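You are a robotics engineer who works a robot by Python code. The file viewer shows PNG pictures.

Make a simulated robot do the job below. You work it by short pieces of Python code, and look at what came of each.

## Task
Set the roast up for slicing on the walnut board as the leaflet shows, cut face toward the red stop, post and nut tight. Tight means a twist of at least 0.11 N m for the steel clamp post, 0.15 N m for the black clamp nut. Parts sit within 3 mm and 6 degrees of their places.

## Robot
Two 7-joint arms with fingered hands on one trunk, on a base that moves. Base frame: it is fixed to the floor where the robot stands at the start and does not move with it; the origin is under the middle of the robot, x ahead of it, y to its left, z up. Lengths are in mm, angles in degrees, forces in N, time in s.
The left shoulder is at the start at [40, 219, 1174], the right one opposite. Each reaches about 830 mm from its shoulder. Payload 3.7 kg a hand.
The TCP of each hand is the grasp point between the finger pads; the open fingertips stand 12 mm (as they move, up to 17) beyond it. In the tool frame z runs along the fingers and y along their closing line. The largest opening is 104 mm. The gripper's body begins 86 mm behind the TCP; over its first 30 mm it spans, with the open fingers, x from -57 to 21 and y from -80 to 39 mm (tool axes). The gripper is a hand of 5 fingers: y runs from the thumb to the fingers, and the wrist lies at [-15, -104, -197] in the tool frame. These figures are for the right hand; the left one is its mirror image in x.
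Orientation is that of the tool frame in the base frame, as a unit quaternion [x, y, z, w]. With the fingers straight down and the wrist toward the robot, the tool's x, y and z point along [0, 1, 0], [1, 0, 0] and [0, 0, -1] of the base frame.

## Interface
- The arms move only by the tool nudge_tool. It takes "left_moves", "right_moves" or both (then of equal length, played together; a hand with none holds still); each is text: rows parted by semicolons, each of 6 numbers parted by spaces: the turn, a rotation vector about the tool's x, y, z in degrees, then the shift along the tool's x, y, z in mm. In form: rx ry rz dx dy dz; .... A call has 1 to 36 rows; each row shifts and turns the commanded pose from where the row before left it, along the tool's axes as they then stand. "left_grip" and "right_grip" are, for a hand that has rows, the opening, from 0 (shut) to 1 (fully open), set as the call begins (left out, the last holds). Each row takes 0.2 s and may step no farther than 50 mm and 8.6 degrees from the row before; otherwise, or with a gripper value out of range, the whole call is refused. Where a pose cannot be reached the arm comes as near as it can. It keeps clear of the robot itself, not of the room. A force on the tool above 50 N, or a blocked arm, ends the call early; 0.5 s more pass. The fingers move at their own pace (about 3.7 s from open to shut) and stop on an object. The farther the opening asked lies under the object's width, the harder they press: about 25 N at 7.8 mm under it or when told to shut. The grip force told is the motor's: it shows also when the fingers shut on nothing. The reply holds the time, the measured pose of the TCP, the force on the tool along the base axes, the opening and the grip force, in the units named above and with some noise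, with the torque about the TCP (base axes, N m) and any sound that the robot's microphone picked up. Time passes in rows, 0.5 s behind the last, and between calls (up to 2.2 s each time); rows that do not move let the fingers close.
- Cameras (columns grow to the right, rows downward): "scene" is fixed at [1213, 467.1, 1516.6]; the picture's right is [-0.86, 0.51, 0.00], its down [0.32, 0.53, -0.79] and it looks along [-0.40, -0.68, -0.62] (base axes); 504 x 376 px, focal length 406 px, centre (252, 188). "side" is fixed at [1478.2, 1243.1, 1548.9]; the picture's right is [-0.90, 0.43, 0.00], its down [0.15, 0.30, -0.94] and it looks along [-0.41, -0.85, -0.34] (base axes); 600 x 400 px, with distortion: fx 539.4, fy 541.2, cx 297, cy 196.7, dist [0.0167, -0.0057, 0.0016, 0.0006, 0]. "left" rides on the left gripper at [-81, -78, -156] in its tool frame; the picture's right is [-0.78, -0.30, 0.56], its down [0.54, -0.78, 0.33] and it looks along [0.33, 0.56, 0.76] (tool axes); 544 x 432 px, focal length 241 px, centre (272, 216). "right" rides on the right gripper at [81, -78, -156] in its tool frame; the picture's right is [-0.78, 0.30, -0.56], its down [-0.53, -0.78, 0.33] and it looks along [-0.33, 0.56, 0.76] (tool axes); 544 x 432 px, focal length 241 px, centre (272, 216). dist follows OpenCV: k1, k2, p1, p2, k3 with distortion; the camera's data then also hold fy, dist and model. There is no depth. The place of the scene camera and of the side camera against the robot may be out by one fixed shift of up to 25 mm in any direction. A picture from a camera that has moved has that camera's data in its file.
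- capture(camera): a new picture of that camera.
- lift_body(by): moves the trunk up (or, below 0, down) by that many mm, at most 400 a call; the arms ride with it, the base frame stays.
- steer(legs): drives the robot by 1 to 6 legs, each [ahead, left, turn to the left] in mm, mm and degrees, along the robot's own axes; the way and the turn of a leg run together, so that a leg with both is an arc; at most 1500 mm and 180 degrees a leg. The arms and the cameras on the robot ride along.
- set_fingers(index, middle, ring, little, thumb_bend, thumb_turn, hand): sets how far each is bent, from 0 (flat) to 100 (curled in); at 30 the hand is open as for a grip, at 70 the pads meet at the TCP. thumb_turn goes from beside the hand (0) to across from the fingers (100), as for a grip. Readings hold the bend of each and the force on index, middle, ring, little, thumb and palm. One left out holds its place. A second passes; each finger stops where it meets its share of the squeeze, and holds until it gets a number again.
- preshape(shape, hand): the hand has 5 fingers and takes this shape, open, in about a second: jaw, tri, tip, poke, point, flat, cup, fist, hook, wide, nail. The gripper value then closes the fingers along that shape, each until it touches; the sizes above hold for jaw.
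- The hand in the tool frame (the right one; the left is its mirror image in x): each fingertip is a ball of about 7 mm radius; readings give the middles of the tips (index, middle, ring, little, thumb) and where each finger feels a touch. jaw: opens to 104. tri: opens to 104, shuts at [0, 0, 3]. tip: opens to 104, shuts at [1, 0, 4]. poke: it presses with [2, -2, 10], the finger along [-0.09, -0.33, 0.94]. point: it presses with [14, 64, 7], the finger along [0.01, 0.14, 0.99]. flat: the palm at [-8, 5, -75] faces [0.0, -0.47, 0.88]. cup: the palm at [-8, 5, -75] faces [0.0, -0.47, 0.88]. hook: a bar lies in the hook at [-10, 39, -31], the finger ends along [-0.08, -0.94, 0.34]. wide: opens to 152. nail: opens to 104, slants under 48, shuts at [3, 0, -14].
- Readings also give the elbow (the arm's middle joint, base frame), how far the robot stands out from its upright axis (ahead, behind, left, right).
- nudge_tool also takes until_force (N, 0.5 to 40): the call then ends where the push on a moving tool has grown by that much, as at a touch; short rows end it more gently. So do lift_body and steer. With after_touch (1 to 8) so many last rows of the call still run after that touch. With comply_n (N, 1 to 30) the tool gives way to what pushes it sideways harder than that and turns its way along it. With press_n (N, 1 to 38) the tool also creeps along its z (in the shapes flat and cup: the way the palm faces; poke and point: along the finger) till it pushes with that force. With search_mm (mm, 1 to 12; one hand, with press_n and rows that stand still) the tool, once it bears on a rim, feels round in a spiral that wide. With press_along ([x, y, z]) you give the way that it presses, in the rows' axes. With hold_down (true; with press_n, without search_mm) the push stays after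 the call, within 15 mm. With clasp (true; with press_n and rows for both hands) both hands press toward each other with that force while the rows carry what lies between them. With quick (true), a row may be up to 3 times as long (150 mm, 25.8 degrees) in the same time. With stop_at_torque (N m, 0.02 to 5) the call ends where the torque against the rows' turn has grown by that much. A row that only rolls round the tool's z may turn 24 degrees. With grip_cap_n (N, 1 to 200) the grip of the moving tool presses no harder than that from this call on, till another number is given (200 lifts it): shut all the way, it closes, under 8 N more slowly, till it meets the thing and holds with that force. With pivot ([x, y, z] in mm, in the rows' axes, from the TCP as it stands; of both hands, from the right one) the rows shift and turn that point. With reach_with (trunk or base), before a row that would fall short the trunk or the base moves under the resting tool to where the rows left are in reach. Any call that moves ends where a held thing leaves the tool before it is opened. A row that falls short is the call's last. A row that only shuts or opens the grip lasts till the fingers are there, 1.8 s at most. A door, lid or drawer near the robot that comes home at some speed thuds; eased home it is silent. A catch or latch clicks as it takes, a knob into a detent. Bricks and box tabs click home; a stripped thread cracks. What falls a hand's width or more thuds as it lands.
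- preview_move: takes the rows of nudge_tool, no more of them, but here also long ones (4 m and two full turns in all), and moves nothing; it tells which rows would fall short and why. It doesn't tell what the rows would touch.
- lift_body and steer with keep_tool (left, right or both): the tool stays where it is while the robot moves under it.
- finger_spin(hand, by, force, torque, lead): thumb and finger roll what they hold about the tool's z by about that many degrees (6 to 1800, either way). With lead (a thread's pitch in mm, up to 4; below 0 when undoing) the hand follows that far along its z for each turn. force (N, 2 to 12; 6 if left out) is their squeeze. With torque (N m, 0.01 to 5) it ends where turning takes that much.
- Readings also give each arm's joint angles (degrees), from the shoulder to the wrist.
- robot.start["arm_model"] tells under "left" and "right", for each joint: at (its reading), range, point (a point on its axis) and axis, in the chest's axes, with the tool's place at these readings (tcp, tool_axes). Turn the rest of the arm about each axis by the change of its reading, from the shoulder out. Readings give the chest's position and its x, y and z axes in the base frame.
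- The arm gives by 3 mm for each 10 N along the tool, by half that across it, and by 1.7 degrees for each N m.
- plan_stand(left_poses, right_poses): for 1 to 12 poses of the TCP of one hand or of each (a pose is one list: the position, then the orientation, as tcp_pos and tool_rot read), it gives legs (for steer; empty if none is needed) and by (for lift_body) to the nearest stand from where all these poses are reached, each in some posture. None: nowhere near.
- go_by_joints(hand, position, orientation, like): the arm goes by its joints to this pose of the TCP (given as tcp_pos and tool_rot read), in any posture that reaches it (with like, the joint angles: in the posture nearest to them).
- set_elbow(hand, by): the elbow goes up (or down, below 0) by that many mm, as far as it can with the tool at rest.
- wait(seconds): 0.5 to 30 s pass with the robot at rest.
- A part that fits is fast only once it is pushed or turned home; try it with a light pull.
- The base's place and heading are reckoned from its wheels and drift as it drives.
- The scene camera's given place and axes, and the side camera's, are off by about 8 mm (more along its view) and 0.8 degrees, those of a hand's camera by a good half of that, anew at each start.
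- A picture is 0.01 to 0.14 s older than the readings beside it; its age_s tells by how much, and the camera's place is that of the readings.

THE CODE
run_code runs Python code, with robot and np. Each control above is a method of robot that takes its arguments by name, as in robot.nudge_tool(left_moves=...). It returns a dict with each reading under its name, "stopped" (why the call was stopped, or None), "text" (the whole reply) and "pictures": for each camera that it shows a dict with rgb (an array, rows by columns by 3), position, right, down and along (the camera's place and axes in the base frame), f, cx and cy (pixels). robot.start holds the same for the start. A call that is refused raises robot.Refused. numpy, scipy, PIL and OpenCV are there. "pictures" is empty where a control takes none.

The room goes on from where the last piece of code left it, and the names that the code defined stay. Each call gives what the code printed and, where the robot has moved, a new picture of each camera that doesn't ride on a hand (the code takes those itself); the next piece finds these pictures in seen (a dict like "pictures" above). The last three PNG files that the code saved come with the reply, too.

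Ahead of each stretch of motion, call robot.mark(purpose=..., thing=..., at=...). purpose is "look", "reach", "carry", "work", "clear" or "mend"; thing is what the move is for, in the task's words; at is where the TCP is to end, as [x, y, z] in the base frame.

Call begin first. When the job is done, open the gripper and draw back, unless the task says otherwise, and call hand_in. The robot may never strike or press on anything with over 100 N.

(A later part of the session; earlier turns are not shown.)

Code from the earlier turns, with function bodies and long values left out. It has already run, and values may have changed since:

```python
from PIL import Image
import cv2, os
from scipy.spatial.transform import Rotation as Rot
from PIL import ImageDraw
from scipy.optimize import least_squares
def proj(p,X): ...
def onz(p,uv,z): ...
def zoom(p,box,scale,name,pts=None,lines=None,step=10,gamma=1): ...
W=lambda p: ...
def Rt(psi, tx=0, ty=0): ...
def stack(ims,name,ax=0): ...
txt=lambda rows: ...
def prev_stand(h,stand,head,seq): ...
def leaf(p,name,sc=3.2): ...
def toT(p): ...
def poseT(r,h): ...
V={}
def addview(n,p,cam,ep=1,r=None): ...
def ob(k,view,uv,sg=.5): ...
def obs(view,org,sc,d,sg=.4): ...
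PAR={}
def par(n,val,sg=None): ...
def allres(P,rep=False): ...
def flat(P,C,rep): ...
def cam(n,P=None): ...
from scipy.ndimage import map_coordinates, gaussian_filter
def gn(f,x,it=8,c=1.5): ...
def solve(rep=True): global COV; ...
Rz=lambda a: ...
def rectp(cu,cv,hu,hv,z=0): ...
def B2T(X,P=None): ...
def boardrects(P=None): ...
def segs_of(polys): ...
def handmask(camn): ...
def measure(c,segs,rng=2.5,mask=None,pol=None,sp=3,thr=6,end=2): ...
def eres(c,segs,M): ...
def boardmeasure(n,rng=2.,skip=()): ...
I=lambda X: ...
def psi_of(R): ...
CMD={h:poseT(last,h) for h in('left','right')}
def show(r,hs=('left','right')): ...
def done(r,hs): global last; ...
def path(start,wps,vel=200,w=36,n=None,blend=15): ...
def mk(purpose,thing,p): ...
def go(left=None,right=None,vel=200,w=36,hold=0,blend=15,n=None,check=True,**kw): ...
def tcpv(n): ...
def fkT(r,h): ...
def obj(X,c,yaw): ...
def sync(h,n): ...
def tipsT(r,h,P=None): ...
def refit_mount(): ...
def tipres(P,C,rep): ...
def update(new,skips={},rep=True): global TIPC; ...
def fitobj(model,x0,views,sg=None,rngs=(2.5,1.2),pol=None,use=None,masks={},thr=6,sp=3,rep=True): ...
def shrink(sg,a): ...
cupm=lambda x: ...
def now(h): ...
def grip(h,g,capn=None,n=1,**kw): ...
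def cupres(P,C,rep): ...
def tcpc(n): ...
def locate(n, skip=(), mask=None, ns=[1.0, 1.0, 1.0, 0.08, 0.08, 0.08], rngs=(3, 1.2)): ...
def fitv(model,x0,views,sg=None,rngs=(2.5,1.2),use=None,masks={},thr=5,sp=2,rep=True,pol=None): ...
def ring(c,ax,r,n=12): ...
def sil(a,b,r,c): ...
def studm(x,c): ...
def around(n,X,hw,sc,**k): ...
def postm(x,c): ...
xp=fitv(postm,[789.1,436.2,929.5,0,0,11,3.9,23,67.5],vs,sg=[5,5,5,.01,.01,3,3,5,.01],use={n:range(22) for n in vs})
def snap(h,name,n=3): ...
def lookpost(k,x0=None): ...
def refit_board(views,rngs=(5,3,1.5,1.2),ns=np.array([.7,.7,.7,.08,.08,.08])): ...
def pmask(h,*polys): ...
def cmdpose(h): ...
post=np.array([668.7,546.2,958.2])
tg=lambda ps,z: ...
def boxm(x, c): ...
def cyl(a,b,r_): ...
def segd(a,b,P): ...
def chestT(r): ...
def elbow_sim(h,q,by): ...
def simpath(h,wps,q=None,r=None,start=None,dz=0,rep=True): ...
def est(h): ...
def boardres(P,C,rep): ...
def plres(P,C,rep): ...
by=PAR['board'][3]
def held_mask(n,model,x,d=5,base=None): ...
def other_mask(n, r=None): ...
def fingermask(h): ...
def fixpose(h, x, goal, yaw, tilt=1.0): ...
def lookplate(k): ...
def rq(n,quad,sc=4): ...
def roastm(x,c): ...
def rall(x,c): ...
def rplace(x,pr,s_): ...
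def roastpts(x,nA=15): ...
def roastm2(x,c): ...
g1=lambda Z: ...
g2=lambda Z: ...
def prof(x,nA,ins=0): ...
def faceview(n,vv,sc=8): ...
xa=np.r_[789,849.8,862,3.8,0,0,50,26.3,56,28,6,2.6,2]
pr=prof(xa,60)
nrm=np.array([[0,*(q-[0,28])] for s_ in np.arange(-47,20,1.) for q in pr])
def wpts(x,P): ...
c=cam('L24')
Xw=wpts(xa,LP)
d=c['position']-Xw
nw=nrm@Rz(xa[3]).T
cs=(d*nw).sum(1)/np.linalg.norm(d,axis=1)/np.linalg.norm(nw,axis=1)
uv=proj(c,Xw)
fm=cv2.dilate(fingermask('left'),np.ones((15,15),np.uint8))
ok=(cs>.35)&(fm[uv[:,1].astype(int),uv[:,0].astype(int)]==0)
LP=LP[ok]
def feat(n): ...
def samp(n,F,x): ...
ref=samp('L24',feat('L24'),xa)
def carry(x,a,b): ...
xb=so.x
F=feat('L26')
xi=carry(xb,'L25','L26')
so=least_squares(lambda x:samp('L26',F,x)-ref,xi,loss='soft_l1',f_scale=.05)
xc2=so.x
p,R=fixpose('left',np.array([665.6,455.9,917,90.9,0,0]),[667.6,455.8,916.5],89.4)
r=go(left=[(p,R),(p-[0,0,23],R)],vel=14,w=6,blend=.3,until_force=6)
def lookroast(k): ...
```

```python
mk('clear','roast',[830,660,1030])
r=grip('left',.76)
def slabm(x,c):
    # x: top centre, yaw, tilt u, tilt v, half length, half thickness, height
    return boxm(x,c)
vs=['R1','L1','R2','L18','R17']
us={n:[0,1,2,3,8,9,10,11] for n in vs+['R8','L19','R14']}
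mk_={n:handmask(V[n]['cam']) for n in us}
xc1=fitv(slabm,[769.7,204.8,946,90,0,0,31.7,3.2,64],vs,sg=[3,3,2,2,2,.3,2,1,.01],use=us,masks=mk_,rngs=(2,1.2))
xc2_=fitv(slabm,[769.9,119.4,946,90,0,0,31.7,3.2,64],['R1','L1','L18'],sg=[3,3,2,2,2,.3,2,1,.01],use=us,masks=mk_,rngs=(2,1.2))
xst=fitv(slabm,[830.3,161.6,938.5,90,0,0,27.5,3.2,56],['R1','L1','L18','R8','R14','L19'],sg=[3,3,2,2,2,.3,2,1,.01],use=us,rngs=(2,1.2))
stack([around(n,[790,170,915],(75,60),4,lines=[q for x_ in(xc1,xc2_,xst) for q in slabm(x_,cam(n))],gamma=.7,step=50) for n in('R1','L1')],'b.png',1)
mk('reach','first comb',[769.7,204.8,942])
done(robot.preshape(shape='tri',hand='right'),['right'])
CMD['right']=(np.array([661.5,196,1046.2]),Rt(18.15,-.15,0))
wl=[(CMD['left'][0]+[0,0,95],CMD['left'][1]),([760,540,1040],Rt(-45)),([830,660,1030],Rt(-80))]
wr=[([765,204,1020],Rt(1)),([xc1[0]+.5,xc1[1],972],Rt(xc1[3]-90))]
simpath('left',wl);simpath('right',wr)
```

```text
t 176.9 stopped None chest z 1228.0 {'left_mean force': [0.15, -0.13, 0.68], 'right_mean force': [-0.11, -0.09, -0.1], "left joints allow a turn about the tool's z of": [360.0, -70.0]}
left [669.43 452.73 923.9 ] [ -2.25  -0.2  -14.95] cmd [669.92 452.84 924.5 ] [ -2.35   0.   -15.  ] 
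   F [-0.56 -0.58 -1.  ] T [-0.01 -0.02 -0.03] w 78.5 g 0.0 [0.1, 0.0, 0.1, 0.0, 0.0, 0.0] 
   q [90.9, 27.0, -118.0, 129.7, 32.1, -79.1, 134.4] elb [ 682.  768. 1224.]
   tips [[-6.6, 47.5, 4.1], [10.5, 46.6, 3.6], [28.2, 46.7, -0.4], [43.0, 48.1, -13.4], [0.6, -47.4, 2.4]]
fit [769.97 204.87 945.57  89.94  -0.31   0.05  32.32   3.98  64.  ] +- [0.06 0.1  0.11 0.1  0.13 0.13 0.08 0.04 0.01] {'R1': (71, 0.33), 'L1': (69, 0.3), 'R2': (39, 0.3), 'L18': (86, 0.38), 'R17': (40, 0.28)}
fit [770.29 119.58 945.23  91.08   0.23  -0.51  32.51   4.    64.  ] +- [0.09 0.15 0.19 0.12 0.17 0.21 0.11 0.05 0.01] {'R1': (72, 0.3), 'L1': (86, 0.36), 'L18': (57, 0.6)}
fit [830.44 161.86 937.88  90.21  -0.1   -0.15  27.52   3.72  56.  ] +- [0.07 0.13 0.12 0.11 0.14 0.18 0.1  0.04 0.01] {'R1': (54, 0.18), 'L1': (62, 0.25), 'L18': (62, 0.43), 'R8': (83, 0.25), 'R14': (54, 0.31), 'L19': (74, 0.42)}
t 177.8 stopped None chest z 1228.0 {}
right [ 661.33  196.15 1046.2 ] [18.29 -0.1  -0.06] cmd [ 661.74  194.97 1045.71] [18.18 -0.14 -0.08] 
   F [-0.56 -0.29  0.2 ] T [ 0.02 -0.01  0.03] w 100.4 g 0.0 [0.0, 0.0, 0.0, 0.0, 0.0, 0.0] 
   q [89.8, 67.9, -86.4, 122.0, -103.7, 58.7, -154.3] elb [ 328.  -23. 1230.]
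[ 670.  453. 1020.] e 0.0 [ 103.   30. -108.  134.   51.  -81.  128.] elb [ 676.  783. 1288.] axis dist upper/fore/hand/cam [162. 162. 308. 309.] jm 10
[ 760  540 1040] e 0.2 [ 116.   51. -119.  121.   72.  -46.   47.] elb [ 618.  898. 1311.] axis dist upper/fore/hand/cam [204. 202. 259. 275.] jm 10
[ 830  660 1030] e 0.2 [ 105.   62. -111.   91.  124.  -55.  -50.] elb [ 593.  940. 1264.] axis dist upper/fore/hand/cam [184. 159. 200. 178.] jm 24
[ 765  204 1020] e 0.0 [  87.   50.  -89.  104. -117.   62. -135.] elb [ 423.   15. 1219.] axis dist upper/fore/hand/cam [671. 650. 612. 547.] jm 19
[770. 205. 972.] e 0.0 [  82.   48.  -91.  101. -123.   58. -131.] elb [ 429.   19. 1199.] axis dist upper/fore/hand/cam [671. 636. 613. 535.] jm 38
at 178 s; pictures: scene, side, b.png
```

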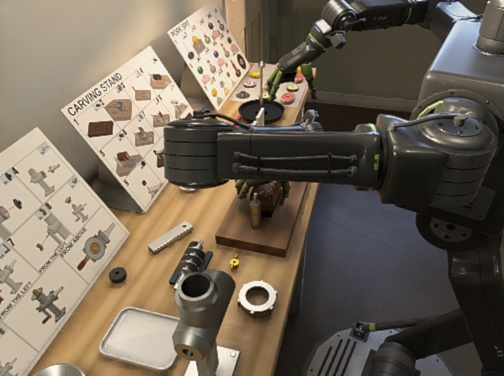

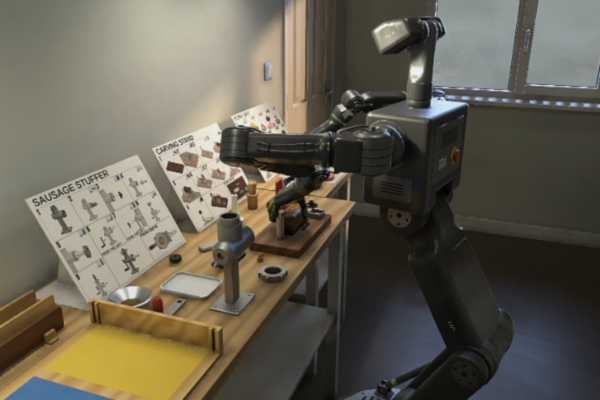

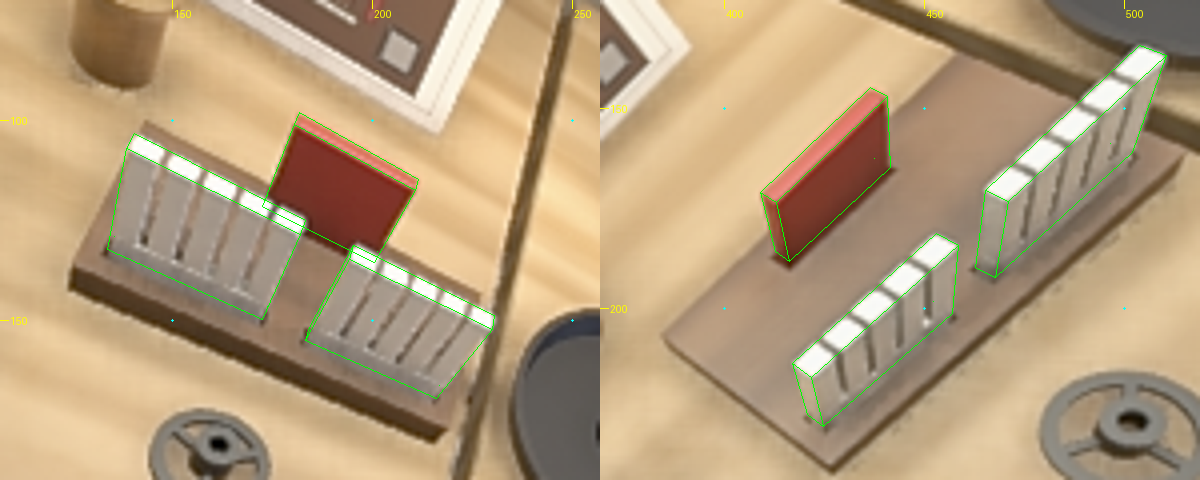

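```python
r=go(left=wl,right=wr,right_grip=.26,vel=170); print(r['right_fingertips'])
snap('left','L28');snap('right','R28')
roast=xa.copy();roast[:6]=[668,455.6,897.8,89.4,0,0];roast[8]=55
def postall(x,c): return postm(np.r_[post,0,0,xp[5:8],70.5],c)
def basemask(n,other=False): return held_mask(n,postall,0,base=held_mask(n,rall,roast,base=other_mask(n) if other else None))
for n in('L28','R28'): V[n]['mask']=basemask(n);V[n]['skip']=(1,5)
Bkeep=PAR['board'].copy();refit_board(['L28','R28'],rngs=(3,1.2));print('before',Bkeep);PAR['board']=Bkeep
for n in('L28','R28'): locate(n,(1,5))
x2=fitv(slabm,xc1,['R28'],sg=[3,3,.3,2,.3,.3,.01,.01,.01],use={'R28':[0,1,2,3,8,9,10,11]},rngs=(3,1.2))
zoom(cam('R28'),(0,0,544,432),2,'r.png',lines=boardrects()+list(slabm(xc1,cam('R28'))),step=50)
zoom(cam('L28'),(200,0,544,330),3,'l.png',lines=boardrects()+roastpts(roast),step=50)
```

```text
t 182.2 stopped None chest z 1228.2 {"left joints allow a turn about the tool's z of": [130.0, -200.0], "right joints allow a turn about the tool's z of": [160.0, -20.0]}
left [ 830.89  660.87 1029.3 ] [-79.97  -0.33   0.11] cmd [ 830.  660. 1030.] [-80.   0.   0.] 
   F [-0.29  0.42 -0.1 ] T [ 0.   -0.01  0.01] w 78.5 g 0.0 [0.0, 0.1, 0.0, 0.0, 0.0, 0.0] 
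   q [104.5, 62.9, -110.0, 91.1, 124.1, -55.4, -49.7] elb [ 588.  942. 1262.]
right [770.95 207.39 973.  ] [ 0.08  0.3  -0.13] cmd [770.47 204.87 972.  ] [-0.06  0.    0.  ] 
   F [ 0.14  0.29 -0.1 ] T [-0.01 -0.02  0.01] w 26.6 g 0.1 [0.0, 0.0, 0.0, 0.1, 0.0, 0.0] 
   q [82.0, 47.8, -89.8, 101.9, -123.5, 58.8, -131.2] elb [ 431.   22. 1196.]
[[8.4, 21.0, 4.1], [-9.2, 21.6, 4.4], [-25.2, -7.9, -55.2], [-36.2, -7.5, -62.3], [-0.5, -20.6, 3.1]]
board [667.53 446.73 887.94  -0.63] +- [0.62 0.58 0.1 ]
L28 [-0.83 -0.34  0.2   0.02 -0.07 -0.03] 190 0.2
R28 [-0.68  0.16 -0.38 -0.   -0.04 -0.02] 117 0.13
before [666.86 446.25 887.94  -0.85]
L28 n [-0.88 -0.77  0.5   0.1  -0.02  0.05] 191 rms 0.34 tcp [ 830.04  660.06 1029.28] [-79.86  -0.49   0.18]
R28 n [-0.78  1.23 -0.61 -0.04 -0.02  0.  ] 117 rms 0.27 tcp [771.1  207.2  972.15] [-0.01  0.13 -0.18]
fit [769.76 204.11 945.32  90.09  -0.49   0.08  32.32   3.97  64.  ] +- [0.13 0.14 0.29 0.15 0.23 0.21 0.01 0.01 0.01] {'R28': (102, 0.34)}
at 182 s; pictures: scene, side, r.png, l.png
```

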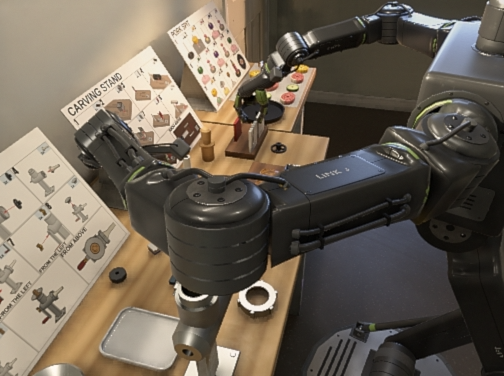

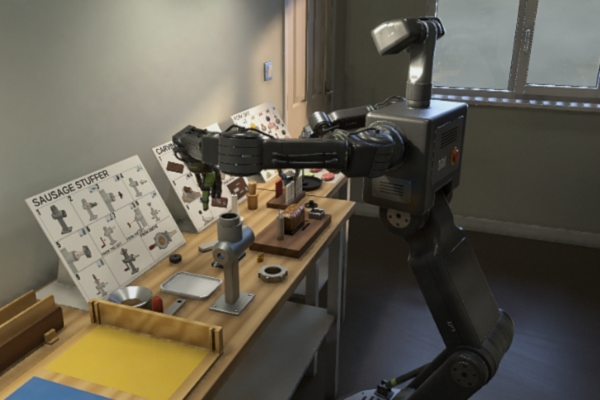

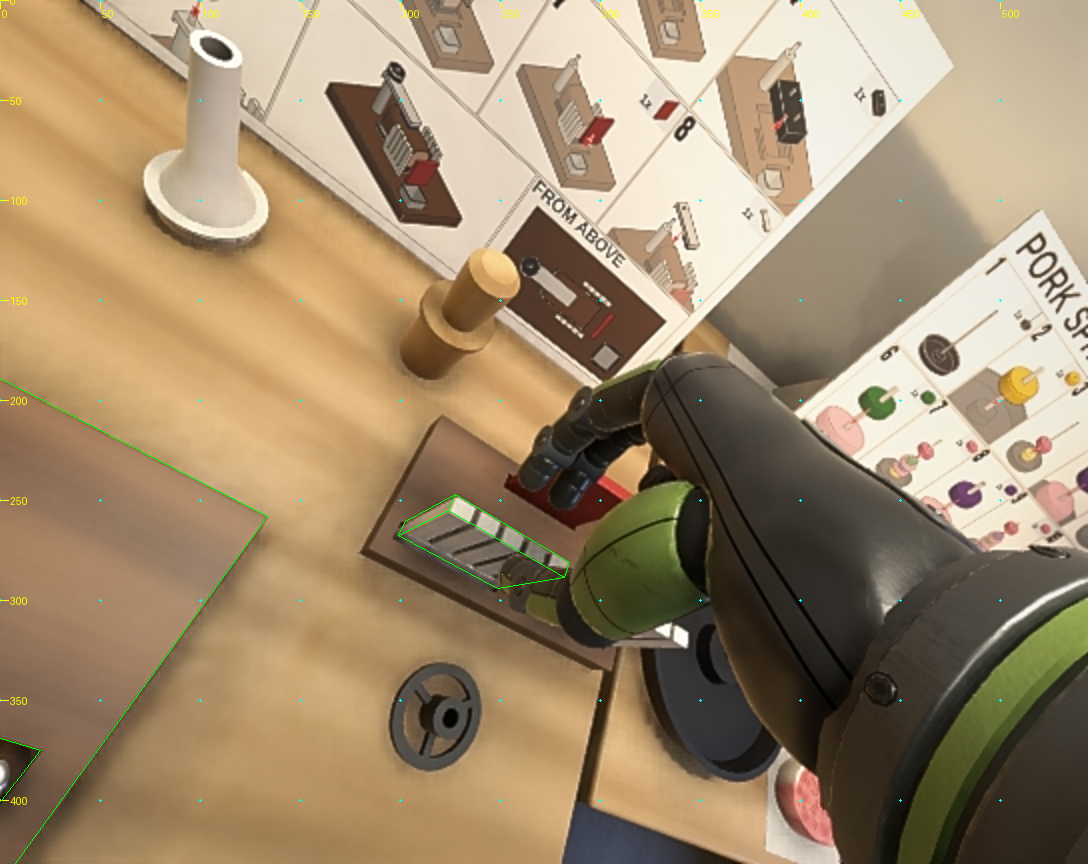

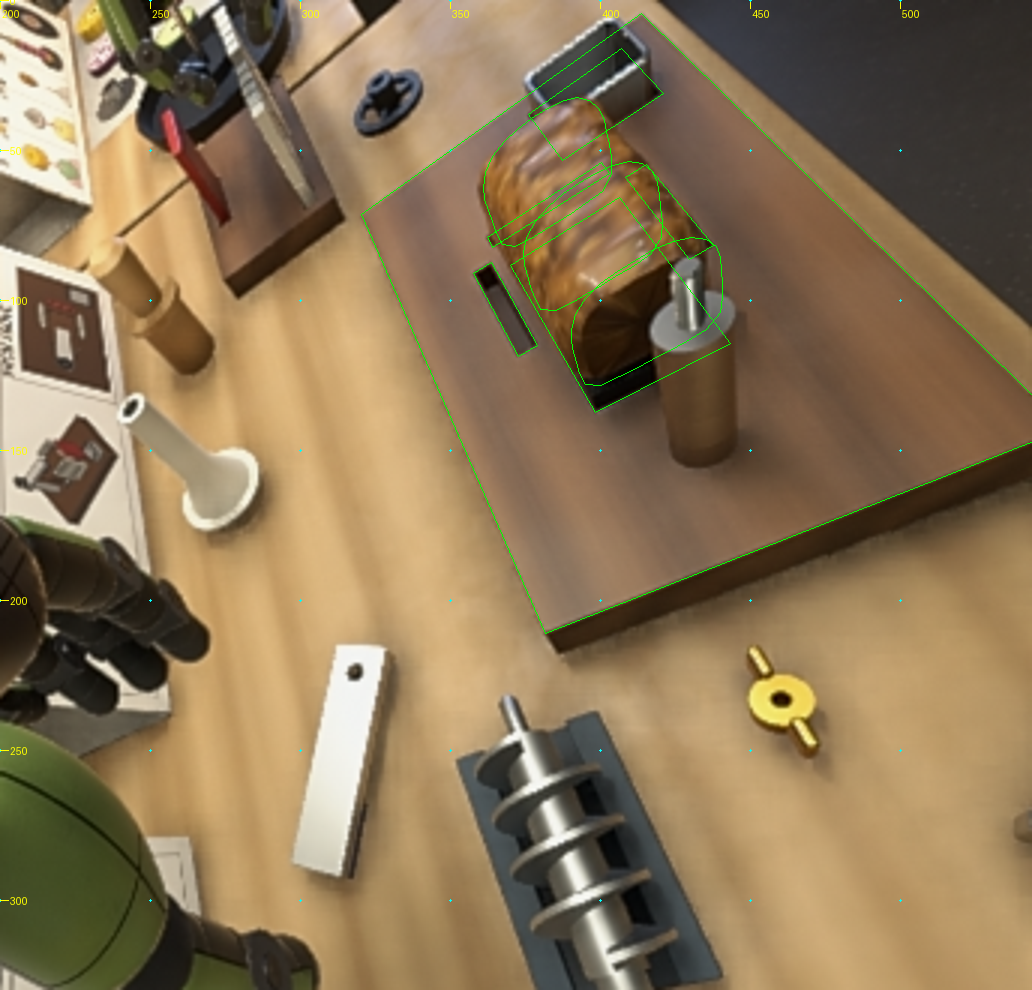

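```python
PAR['board']=np.array([667.3,446.6,887.94,-.7]);by=-.7
r=go(right=[(CMD['right'][0]+[-.4,-1.7,-29.5],Rt(0))],right_grip=.2,vel=55); print(r['right_fingertips'])
def intool(n,x,us=[0,1,2,3,8,9,10,11]):
    x2=fitv(slabm,x,[n],sg=[3,3,1,2,.3,.3,.01,.01,.01],use={n:us},rngs=(3,2,1.2),masks={n:tipmask(n)}); p,R=tcpc(n); print('in tool',R.inv().apply(x2[:3]-p),'yaw',x2[3]-90-psi_of(R)[0]); return x2
def tipmask(n):
    h=V[n]['cam'];m=np.zeros((432,544),np.uint8);cv2.fillPoly(m,[np.array([[0,265],[165,163],[215,165],[220,240],[245,265],[258,290],[262,335],[0,432]])],1)
    if h=='right': m=m[:,::-1].copy()
    q=proj(cam(n),tipsT(V[n]['r'],h,tcpc(n))[4]);cv2.line(m,tuple(int(a) for a in q),(290 if h=='right' else 254,300),1,28);return m
snap('right','R29');locate('R29',(1,5),basemask('R29'));x2=intool('R29',xc1)
around('R29',x2[:3]-[0,0,15],65,8,lines=slabm(x2,cam('R29')),gamma=.7).save('a.png')
```

```text
t 183.4 stopped None chest z 1228.2 {"right joints allow a turn about the tool's z of": [160.0, -20.0]}
right [768.6  204.66 942.1 ] [ 0.08  0.3  -0.13] cmd [770.07 203.17 942.5 ] [0. 0. 0.] 
   F [-0.63 -0.36  0.2 ] T [ 0.04  0.06 -0.02] w 20.6 g 0.1 [0.0, 0.0, 0.1, 0.1, 0.1, 0.0] 
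   q [78.7, 47.8, -90.9, 100.9, -127.0, 55.7, -130.0] elb [ 428.   18. 1183.]
[[8.9, 16.8, 3.7], [-8.5, 17.6, 4.0], [-25.3, -6.7, -55.6], [-36.2, -7.5, -62.3], [0.0, -17.7, 2.6]]
R29 n [ 0.62  0.44  0.27  0.    0.01 -0.02] 43 rms 0.19 tcp [769.18 204.77 941.34] [-0.02  0.18 -0.1 ]
fit [770.68 204.22 944.49  89.93  -0.25   0.18  32.32   3.97  64.  ] +- [0.48 0.33 0.94 0.22 0.26 0.2  0.01 0.01 0.01] {'R29': (94, 0.32)}
in tool [-0.55  1.48 -3.15] yaw -0.05483582318436545
at 183 s; pictures: scene, side, a.png
```

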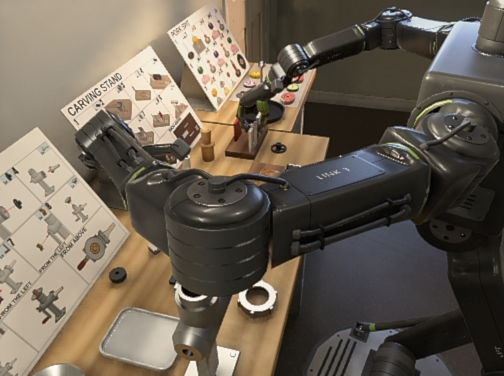

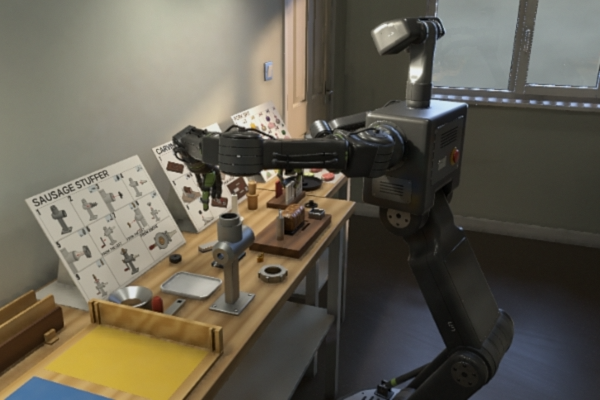

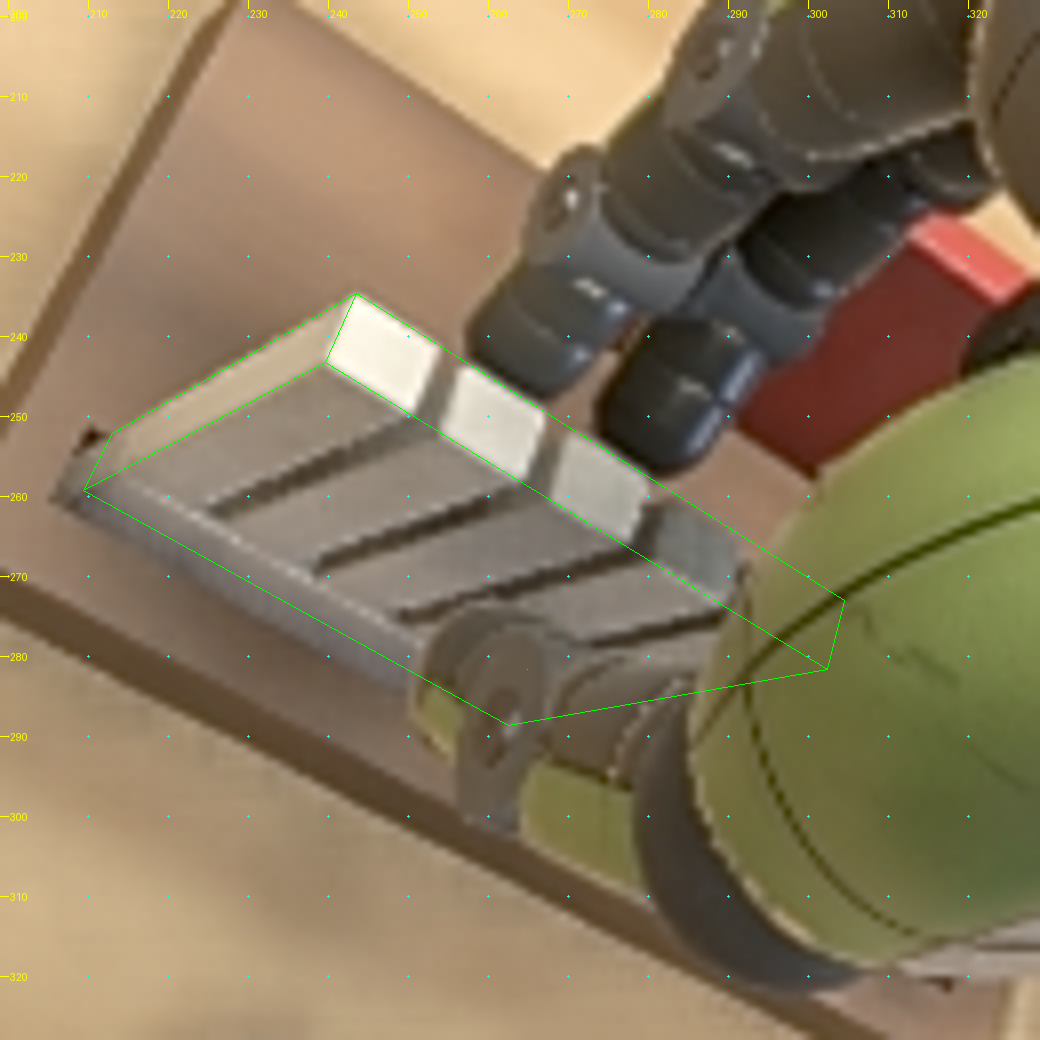

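```python
r=go(right=[(CMD['right'][0]+[1.7,0,.3],Rt(0))],right_grip=0,grip_cap_n=12,hold=5); print(r['right_fingertips'])
snap('right','R30');snap('left','L30');locate('R30',(1,5),basemask('R30'));locate('L30',(1,5),basemask('L30'))
x2=fitv(slabm,xc1,['R30','L30'],sg=[3,3,1,2,3,3,.01,.01,.01],use={'R30':[0,1,2,3,8,9,10,11],'L30':[8,9,10,11]},rngs=(3,2,1.2),masks={'R30':tipmask('R30')})
stack([around(n,x2[:3]-[0,0,20],55,6,lines=slabm(x2,cam(n)),gamma=.7) for n in('R30','L30')],'a.png',1)
```

```text
t 185.1 stopped None chest z 1228.2 {'left_mean force': [0.07, 0.01, -0.04], 'right_mean force': [0.43, 0.07, -0.07], 'right_touch': [[7.2, 3.5, 3.6], [-9.3, 1.6, 3.7], None, None, [-0.1, -5.0, 2.2]], "right joints allow a turn about the tool's z of": [160.0, -20.0]}
right [771.65 204.36 943.2 ] [ 0.08  0.3  -0.13] cmd [771.77 203.17 942.8 ] [0. 0. 0.] 
   F [ 0.34  0.5  -0.7 ] T [-0.01 -0.04 -0.02] w 4.8 g 12.1 [5.6, 5.9, 0.0, 0.0, 11.3, 0.0] 
   q [78.9, 47.5, -90.8, 100.3, -126.7, 55.7, -130.4] elb [ 428.   20. 1187.]
[[8.2, 7.2, 4.0], [-8.8, 7.2, 3.3], [-24.9, -7.3, -61.3], [-35.6, -6.1, -67.6], [0.0, -11.5, 2.3]]
R30 n [-0.63 -0.44 -0.28  0.01 -0.02  0.  ] 41 rms 0.19 tcp [771.94 204.29 944.45] [-0.06  0.12 -0.12]
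L30 n [-0.59 -0.61  0.12  0.05 -0.02 -0.01] 195 rms 0.34 tcp [ 829.49  660.99 1028.96] [-79.77  -0.47   0.14]
fit [770.82 203.38 946.22  88.69   0.55   0.59  32.32   3.98  64.  ] +- [0.21 0.15 0.42 0.18 0.3  0.25 0.01 0.01 0.01] {'R30': (81, 0.26), 'L30': (42, 0.34)}
at 185 s; pictures: scene, side, a.png
```

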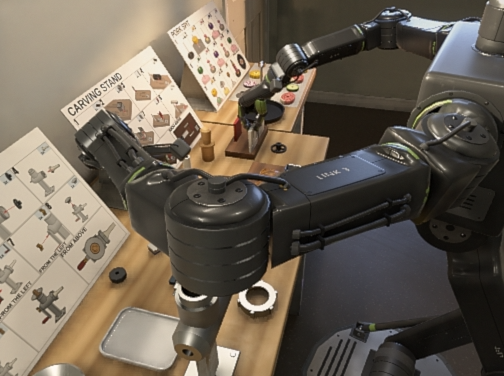

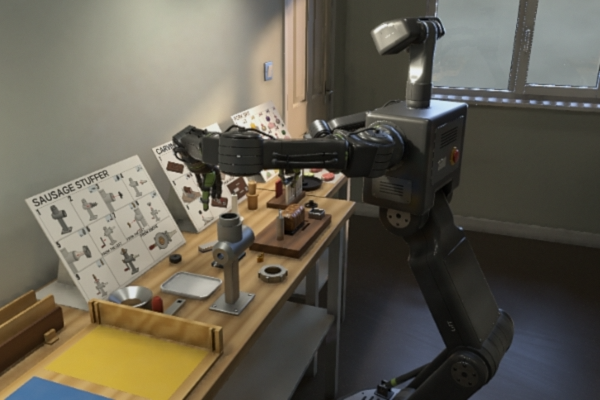

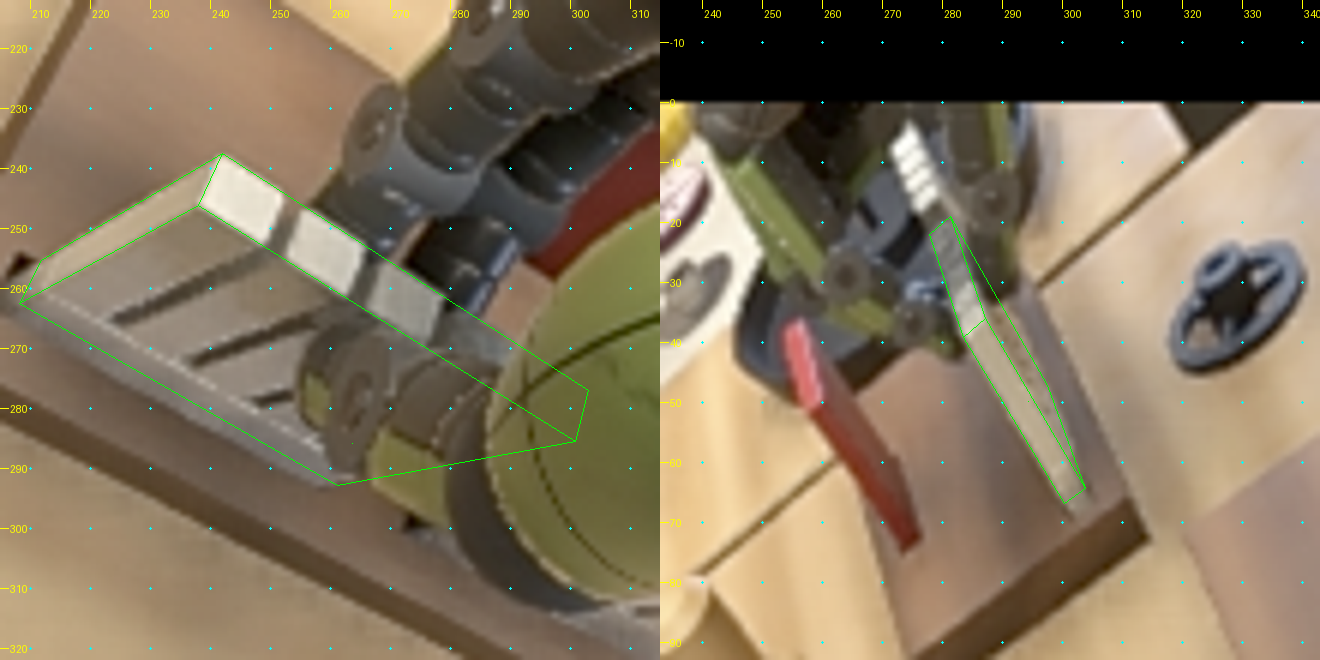

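```python
S_=PAR['shape'];slotF=B2T([S_[5],S_[6],0]);slotN=B2T([-S_[5],S_[6],0]);print(slotF,slotN)
mk('carry','first comb',slotF+[0,0,65])
p0=CMD['right'][0]
r=go(right=[(p0+[0,0,50],Rt(0)),([750,330,1000],Rt(0)),(slotF+[18,0,98],Rt(0))],vel=110,blend=8); print(r['right_fingertips'])
def lookslab(k,dims,yaw,free=False,x0=None,useR=None,useL=None,rngs=(4,2.5,1.2),extra=()):
    a,b='R%d'%k,'L%d'%k
    if a not in V: snap('right',a);snap('left',b);snap('side','D%d'%k);snap('scene','S%d'%k)
    p,R=tcpv(a);x0=np.r_[p+R.apply([-.7,-1,-2.3]),yaw,0,0,dims] if x0 is None else x0
    locate(a,(1,5),held_mask(a,slabm,x0,base=basemask(a)));locate(b,(1,5),held_mask(b,slabm,x0,base=basemask(b,True)))
    us={a:useR if useR is not None else range(12),b:useL if useL is not None else range(4,12)}
    x2=fitv(slabm,x0,[a,b],sg=[3,3,1,3,4,4]+([.5,.5,4] if free else [.01]*3),use=us,rngs=rngs,masks={a:tipmask(a)})
    stack([around(n,x2[:3]-[0,0,38],(58,70),6,lines=list(slabm(x2,cam(n)))+boardrects()[2:5],gamma=.7) for n in(a,b)],'a.png',1)
    foot=x2[:3]-x2[8]*np.array([*np.radians(x2[4:6]),1]);print('foot',foot);return x2,foot
x2,foot=lookslab(31,[32.2,3.9,82],89,True)
```

```text
[704.24 426.09 887.94] [629.87 427.   887.94]
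t 189.0 stopped None chest z 1228.8 {'right_touch': [[9.0, 2.4, 4.1], [-9.2, 3.0, 3.4], None, None, [-0.4, -6.5, 2.4]], "right joints allow a turn about the tool's z of": [310.0, -50.0]}
right [722.94 426.96 984.5 ] [ 0.08  0.3  -0.13] cmd [722.24 426.09 985.94] [0. 0. 0.] 
   F [ 0.14 -0.14  0.  ] T [-0.04  0.02 -0.01] w 3.8 g 11.7 [5.5, 5.7, 0.1, 0.1, 11.3, 0.1] 
   q [83.3, 20.0, -91.5, 111.9, -133.8, 82.0, -99.0] elb [ 538.  129. 1193.]
[[9.7, 6.8, 4.1], [-8.8, 7.2, 3.3], [-25.5, -3.5, -65.9], [-36.6, -4.6, -71.4], [0.0, -11.5, 2.3]]
R31 n [ 0.63 -0.8  -0.35  0.07 -0.05 -0.15] 200 rms 0.18 tcp [723.4  427.39 984.84] [ 0.16  0.24 -0.23]
L31 n [ 0.04 -0.09 -0.27  0.05 -0.03 -0.1 ] 168 rms 0.33 tcp [ 829.84  661.25 1027.76] [-79.78  -0.6    0.04]
fit [722.13 427.41 987.01  89.75   3.81  -0.43  31.6    3.93  80.69] +- [0.17 0.24 0.32 0.17 0.16 0.16 0.18 0.04 0.51] {'R31': (125, 0.25), 'L31': (43, 0.5)}
foot [716.77 428.01 906.32]
at 189 s; pictures: scene, side, a.png
```

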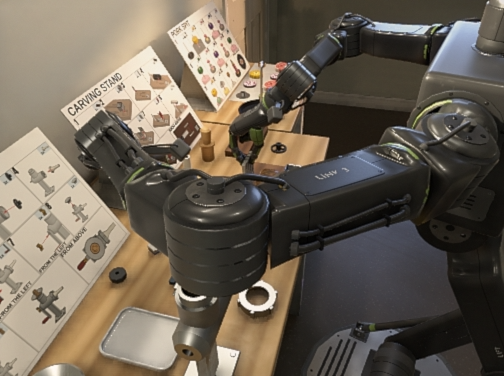

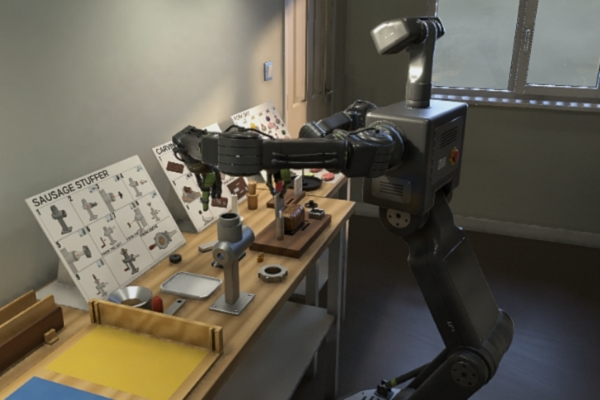

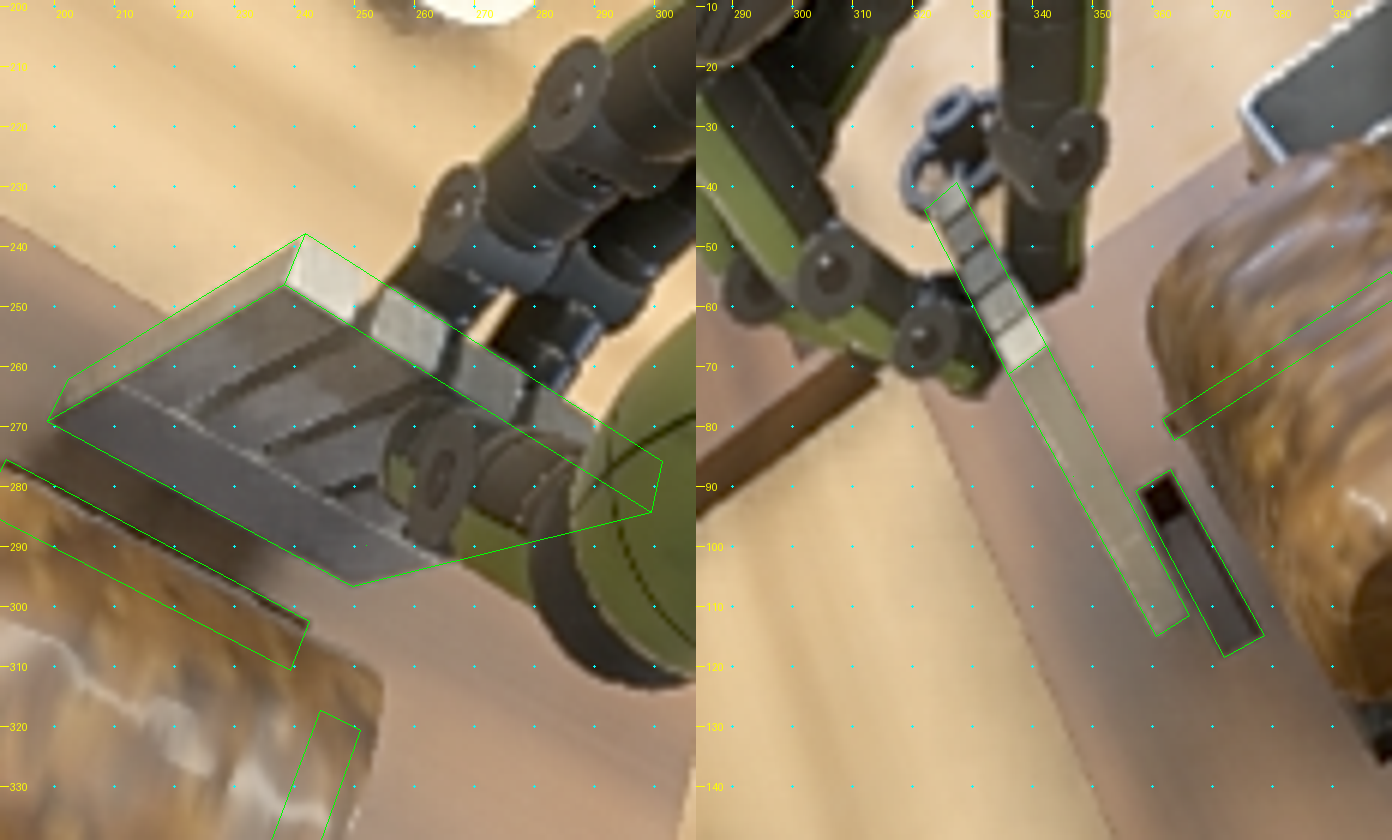

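```python
CD=[31.7,3.9,80.7]
p,R=fixpose('right',np.r_[foot,x2[3:6]],slotF+[0,0,4.5],90+by);print(p,psi_of(R))
r=go(right=[(p,R)],vel=40,w=10)
x2,foot=lookslab(32,CD,90+by);print('off',(foot-slotF)@Rz(by))
```

```text
[704.4  424.76 972.26] [-0.43 -3.81 -0.43]
t 190.3 stopped None chest z 1228.8 {'right_touch': [[8.8, 1.1, 3.9], [-8.8, 1.7, 3.6], None, None, [-0.3, -5.9, 2.7]], "right joints allow a turn about the tool's z of": [290.0, -60.0]}
right [703.8  425.27 973.1 ] [-0.38 -3.58 -0.32] cmd [704.4  424.76 972.26] [-0.43 -3.81 -0.43] 
   F [-0.28 -0.01 -0.4 ] T [ 0.03 -0.03 -0.02] w 2.4 g 11.5 [5.5, 5.6, 0.0, 0.0, 11.0, 0.0] 
   q [81.4, 21.2, -94.2, 118.0, -141.3, 84.0, -93.2] elb [ 530.  123. 1182.]
R32 n [-0.38 -0.35  0.5   0.09 -0.13 -0.1 ] 236 rms 0.25 tcp [704.66 426.07 972.83] [-0.24 -3.62 -0.22]
L32 n [-0.48 -0.55 -0.41 -0.01  0.01 -0.01] 156 rms 0.35 tcp [ 829.97  661.06 1028.2 ] [-79.8   -0.49   0.07]
fit [702.24 426.42 976.24  89.4   -1.43   0.25  31.7    3.89  80.7 ] +- [0.09 0.09 0.16 0.1  0.08 0.14 0.01 0.01 0.01] {'R32': (107, 0.38), 'L32': (86, 0.34)}
foot [704.26 426.07 895.54]
off [ 0.02 -0.02  7.6 ]
at 190 s; pictures: scene, side, a.png
```

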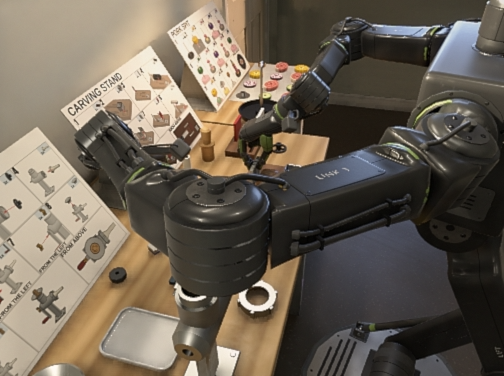

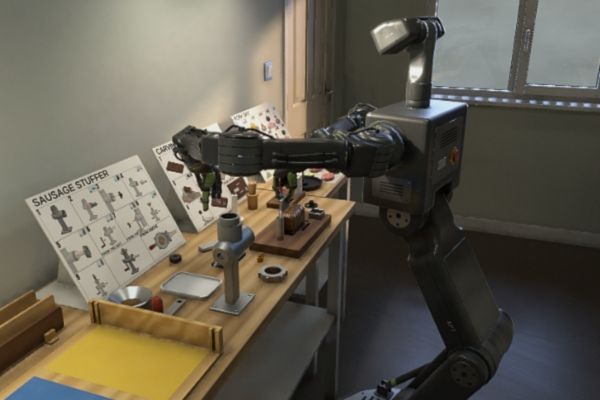

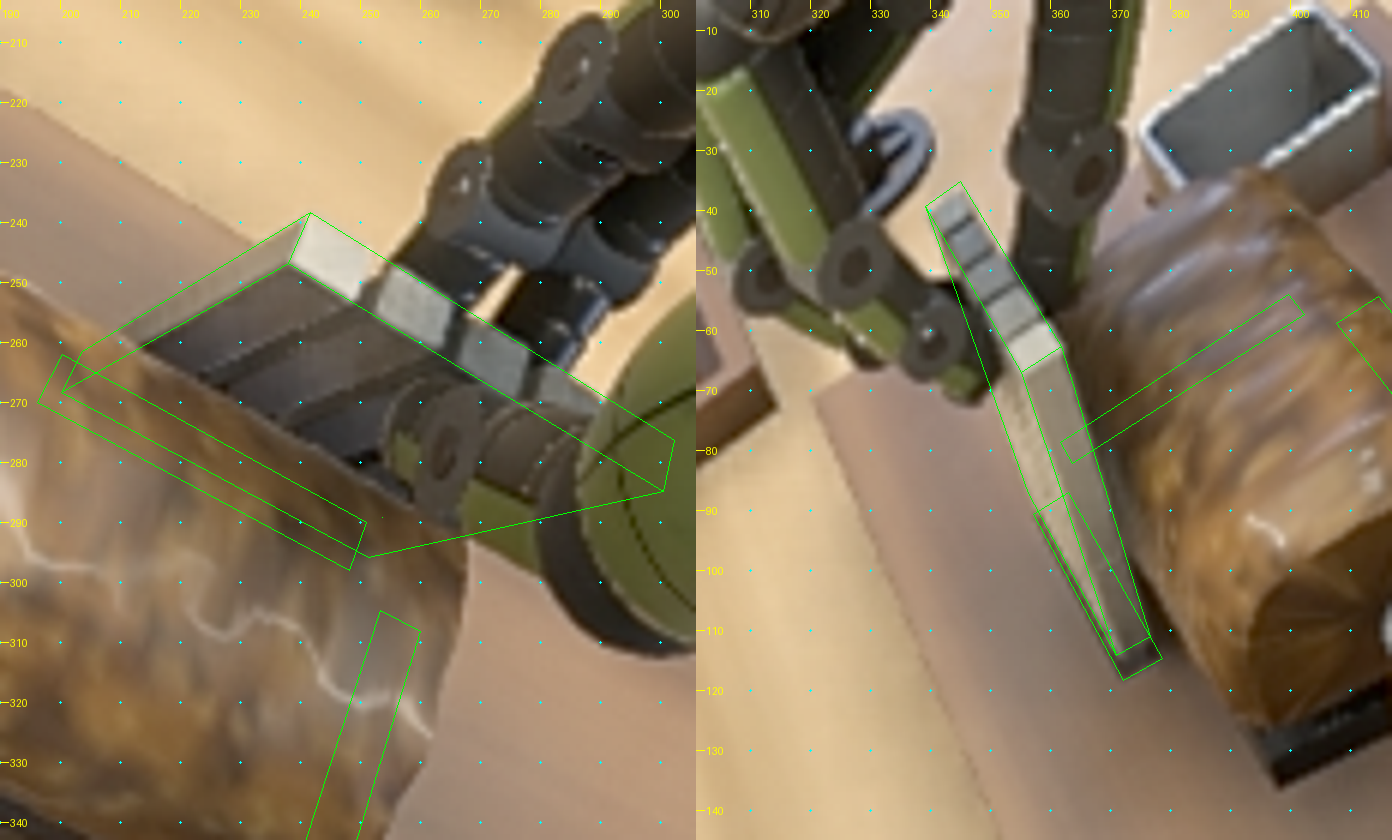

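```python
p,R=CMD['right']
r=go(right=[(p+[0,0,-11],R),(p+[1.3,0,-25],R)],vel=14,blend=.3,until_force=2.5); print(r['right_fingertips'])
x2,foot=lookslab(33,CD,90+by,useR=[0,1,2,3,8,9,10,11],useL=[8,9,10,11]);print('off',(foot-slotF)@Rz(by))
```

```text
t 192.6 stopped stopped in row 9 (right hand): the force on the tool changed by as much as was asked; the commanded pose now lies on the row's line, as far along as the tool got chest z 1228.8 {'right_touch': [[8.7, 2.9, 4.9], [-9.2, 3.4, 4.1], None, None, [-0.1, -5.2, 2.6]], "right joints allow a turn about the tool's z of": [290.0, -60.0], 'stopped in row 9 (right hand)': "the force on the tool changed by as much as was asked; the commanded pose now lies on the row's line, as far along as the tool got"}
right [703.66 425.27 955.2 ] [-0.38 -3.98 -0.23] cmd [705.7  424.76 947.26] [-0.43 -3.81 -0.43] 
   F [-0.41 -0.86  0.  ] T [-0.01  0.03 -0.01] w 2.1 g 11.7 [5.4, 5.9, 0.0, 0.0, 11.3, 0.0] 
   q [79.7, 21.1, -96.0, 117.3, -144.2, 82.8, -92.4] elb [ 529.  122. 1172.]
[[9.7, 6.8, 4.1], [-8.8, 7.2, 3.3], [-25.5, -3.5, -65.9], [-36.6, -4.6, -71.4], [-0.7, -11.1, 3.3]]
R33 n [-0.69 -0.17  0.24  0.06 -0.09 -0.14] 236 rms 0.29 tcp [704.49 426.51 955.96] [-0.24 -3.86 -0.3 ]
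L33 n [-0.63 -0.45 -0.52 -0.01  0.01 -0.02] 150 rms 0.33 tcp [ 829.94  661.25 1028.36] [-79.81  -0.5    0.07]
fit [701.21 427.34 961.03  87.47  -1.15   2.67  31.7    3.9   80.7 ] +- [0.13 0.11 0.24 0.13 0.17 0.19 0.01 0.01 0.01] {'R33': (76, 0.44), 'L33': (53, 0.49)}
foot [702.83 423.58 880.33]
off [-1.38 -2.52 -7.61]
at 193 s; pictures: scene, side, a.png
```

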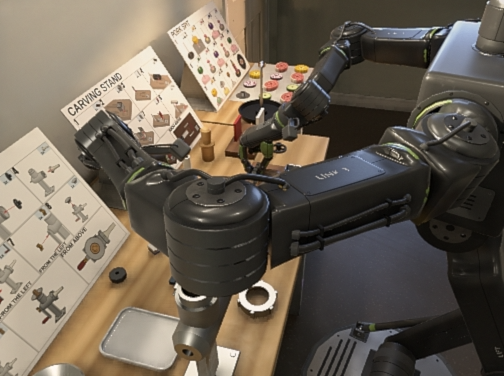

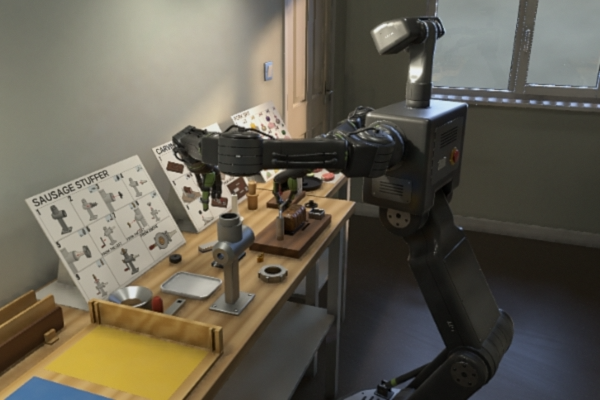

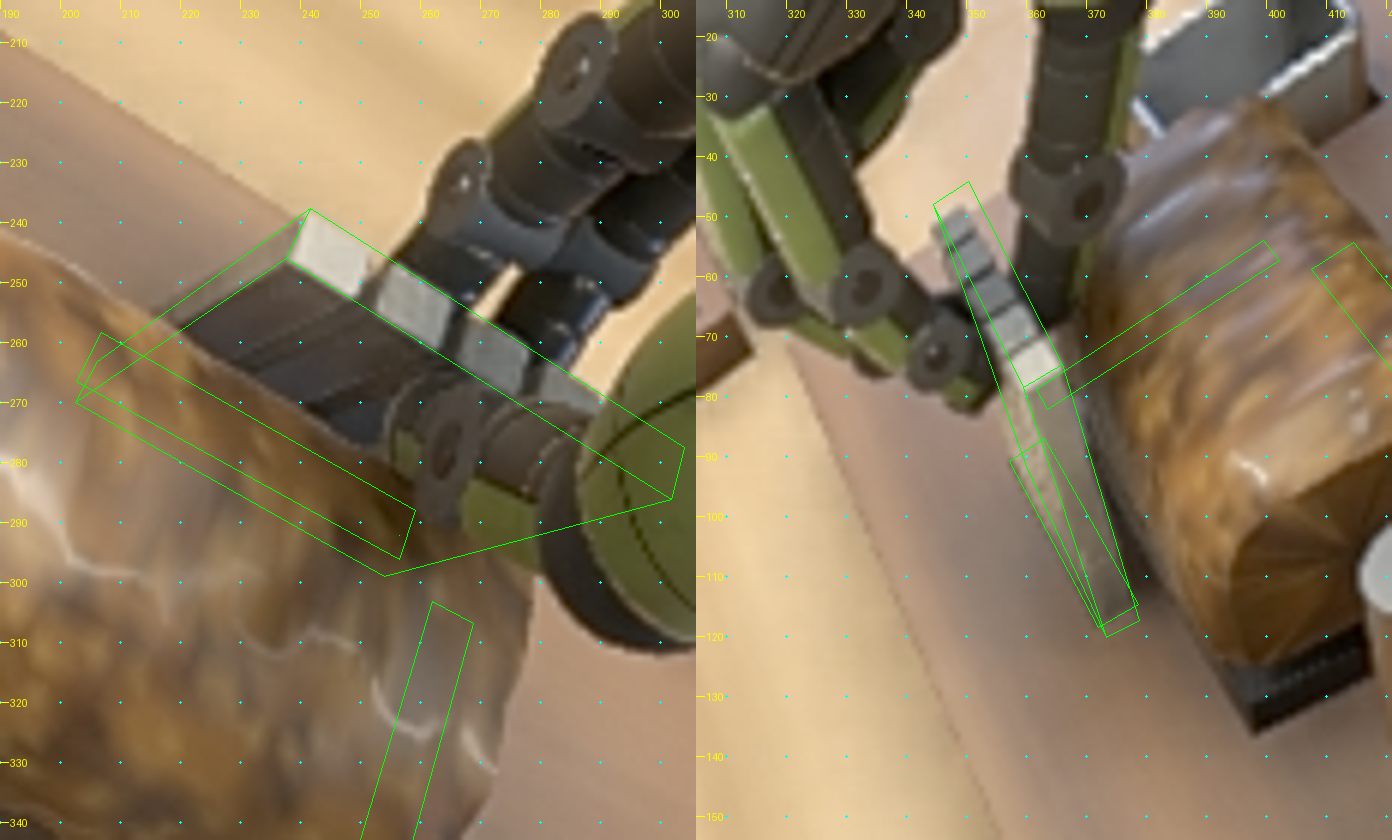

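```python
mk('clear','first comb',slotF+[0,0,110])
CMD['right']=(np.array([704.5,425.5,955.4]),Rt(-.4,-3.85,-.35))
p,R=CMD['right']
r=go(right=[(p+[1.8,0,1],R)],right_grip=.15,hold=3); print(r['right_fingertips'])
x2,foot=lookslab(34,CD,90+by,x0=np.r_[slotF[:2],954,90+by,0,0,CD],useR=[0,1,2,3,8,9,10,11],useL=[0,1,2,3,8,9,10,11],rngs=(3,2,1.2));print('off',(foot-slotF)@Rz(by))
```

```text
t 193.8 stopped None chest z 1228.8 {'left_mean force': [-0.34, 0.16, 0.03], 'right_mean force': [0.27, -0.7, 0.49], 'right_touch': [None, None, None, None, [4.2, -22.2, 7.5]], "right joints allow a turn about the tool's z of": [290.0, -60.0]}
right [707.84 424.71 957.1 ] [-0.38 -3.98 -0.23] cmd [706.3 425.5 956.4] [-0.4  -3.85 -0.35] 
   F [1.83 0.74 1.  ] T [-0.05  0.03  0.03] w 19.7 g 0.1 [0.0, 0.0, 0.1, 0.0, 2.1, 0.0] 
   q [79.9, 21.1, -95.8, 117.0, -143.9, 82.7, -92.7] elb [ 528.  126. 1174.]
[[8.4, 14.8, 4.7], [-8.8, 14.7, 3.7], [-25.3, -6.0, -58.2], [-37.5, -7.8, -65.2], [0.4, -15.6, 1.6]]
R34 n [-1.01  0.48  0.87  0.05 -0.1  -0.14] 229 rms 0.3 tcp [707.42 426.13 957.77] [-0.29 -3.87 -0.29]
L34 n [-0.37 -0.5  -0.33 -0.01  0.01 -0.01] 151 rms 0.33 tcp [ 830.09  660.97 1027.96] [-79.82  -0.48   0.06]
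fit [703.69 426.17 954.61  89.73  -0.25   0.88  31.7    3.9   80.7 ] +- [0.06 0.1  0.13 0.11 0.12 0.19 0.01 0.01 0.01] {'R34': (72, 0.43), 'L34': (91, 0.4)}
foot [704.04 424.93 873.91]
off [ -0.18  -1.16 -14.03]
at 194 s; pictures: scene, side, a.png
```

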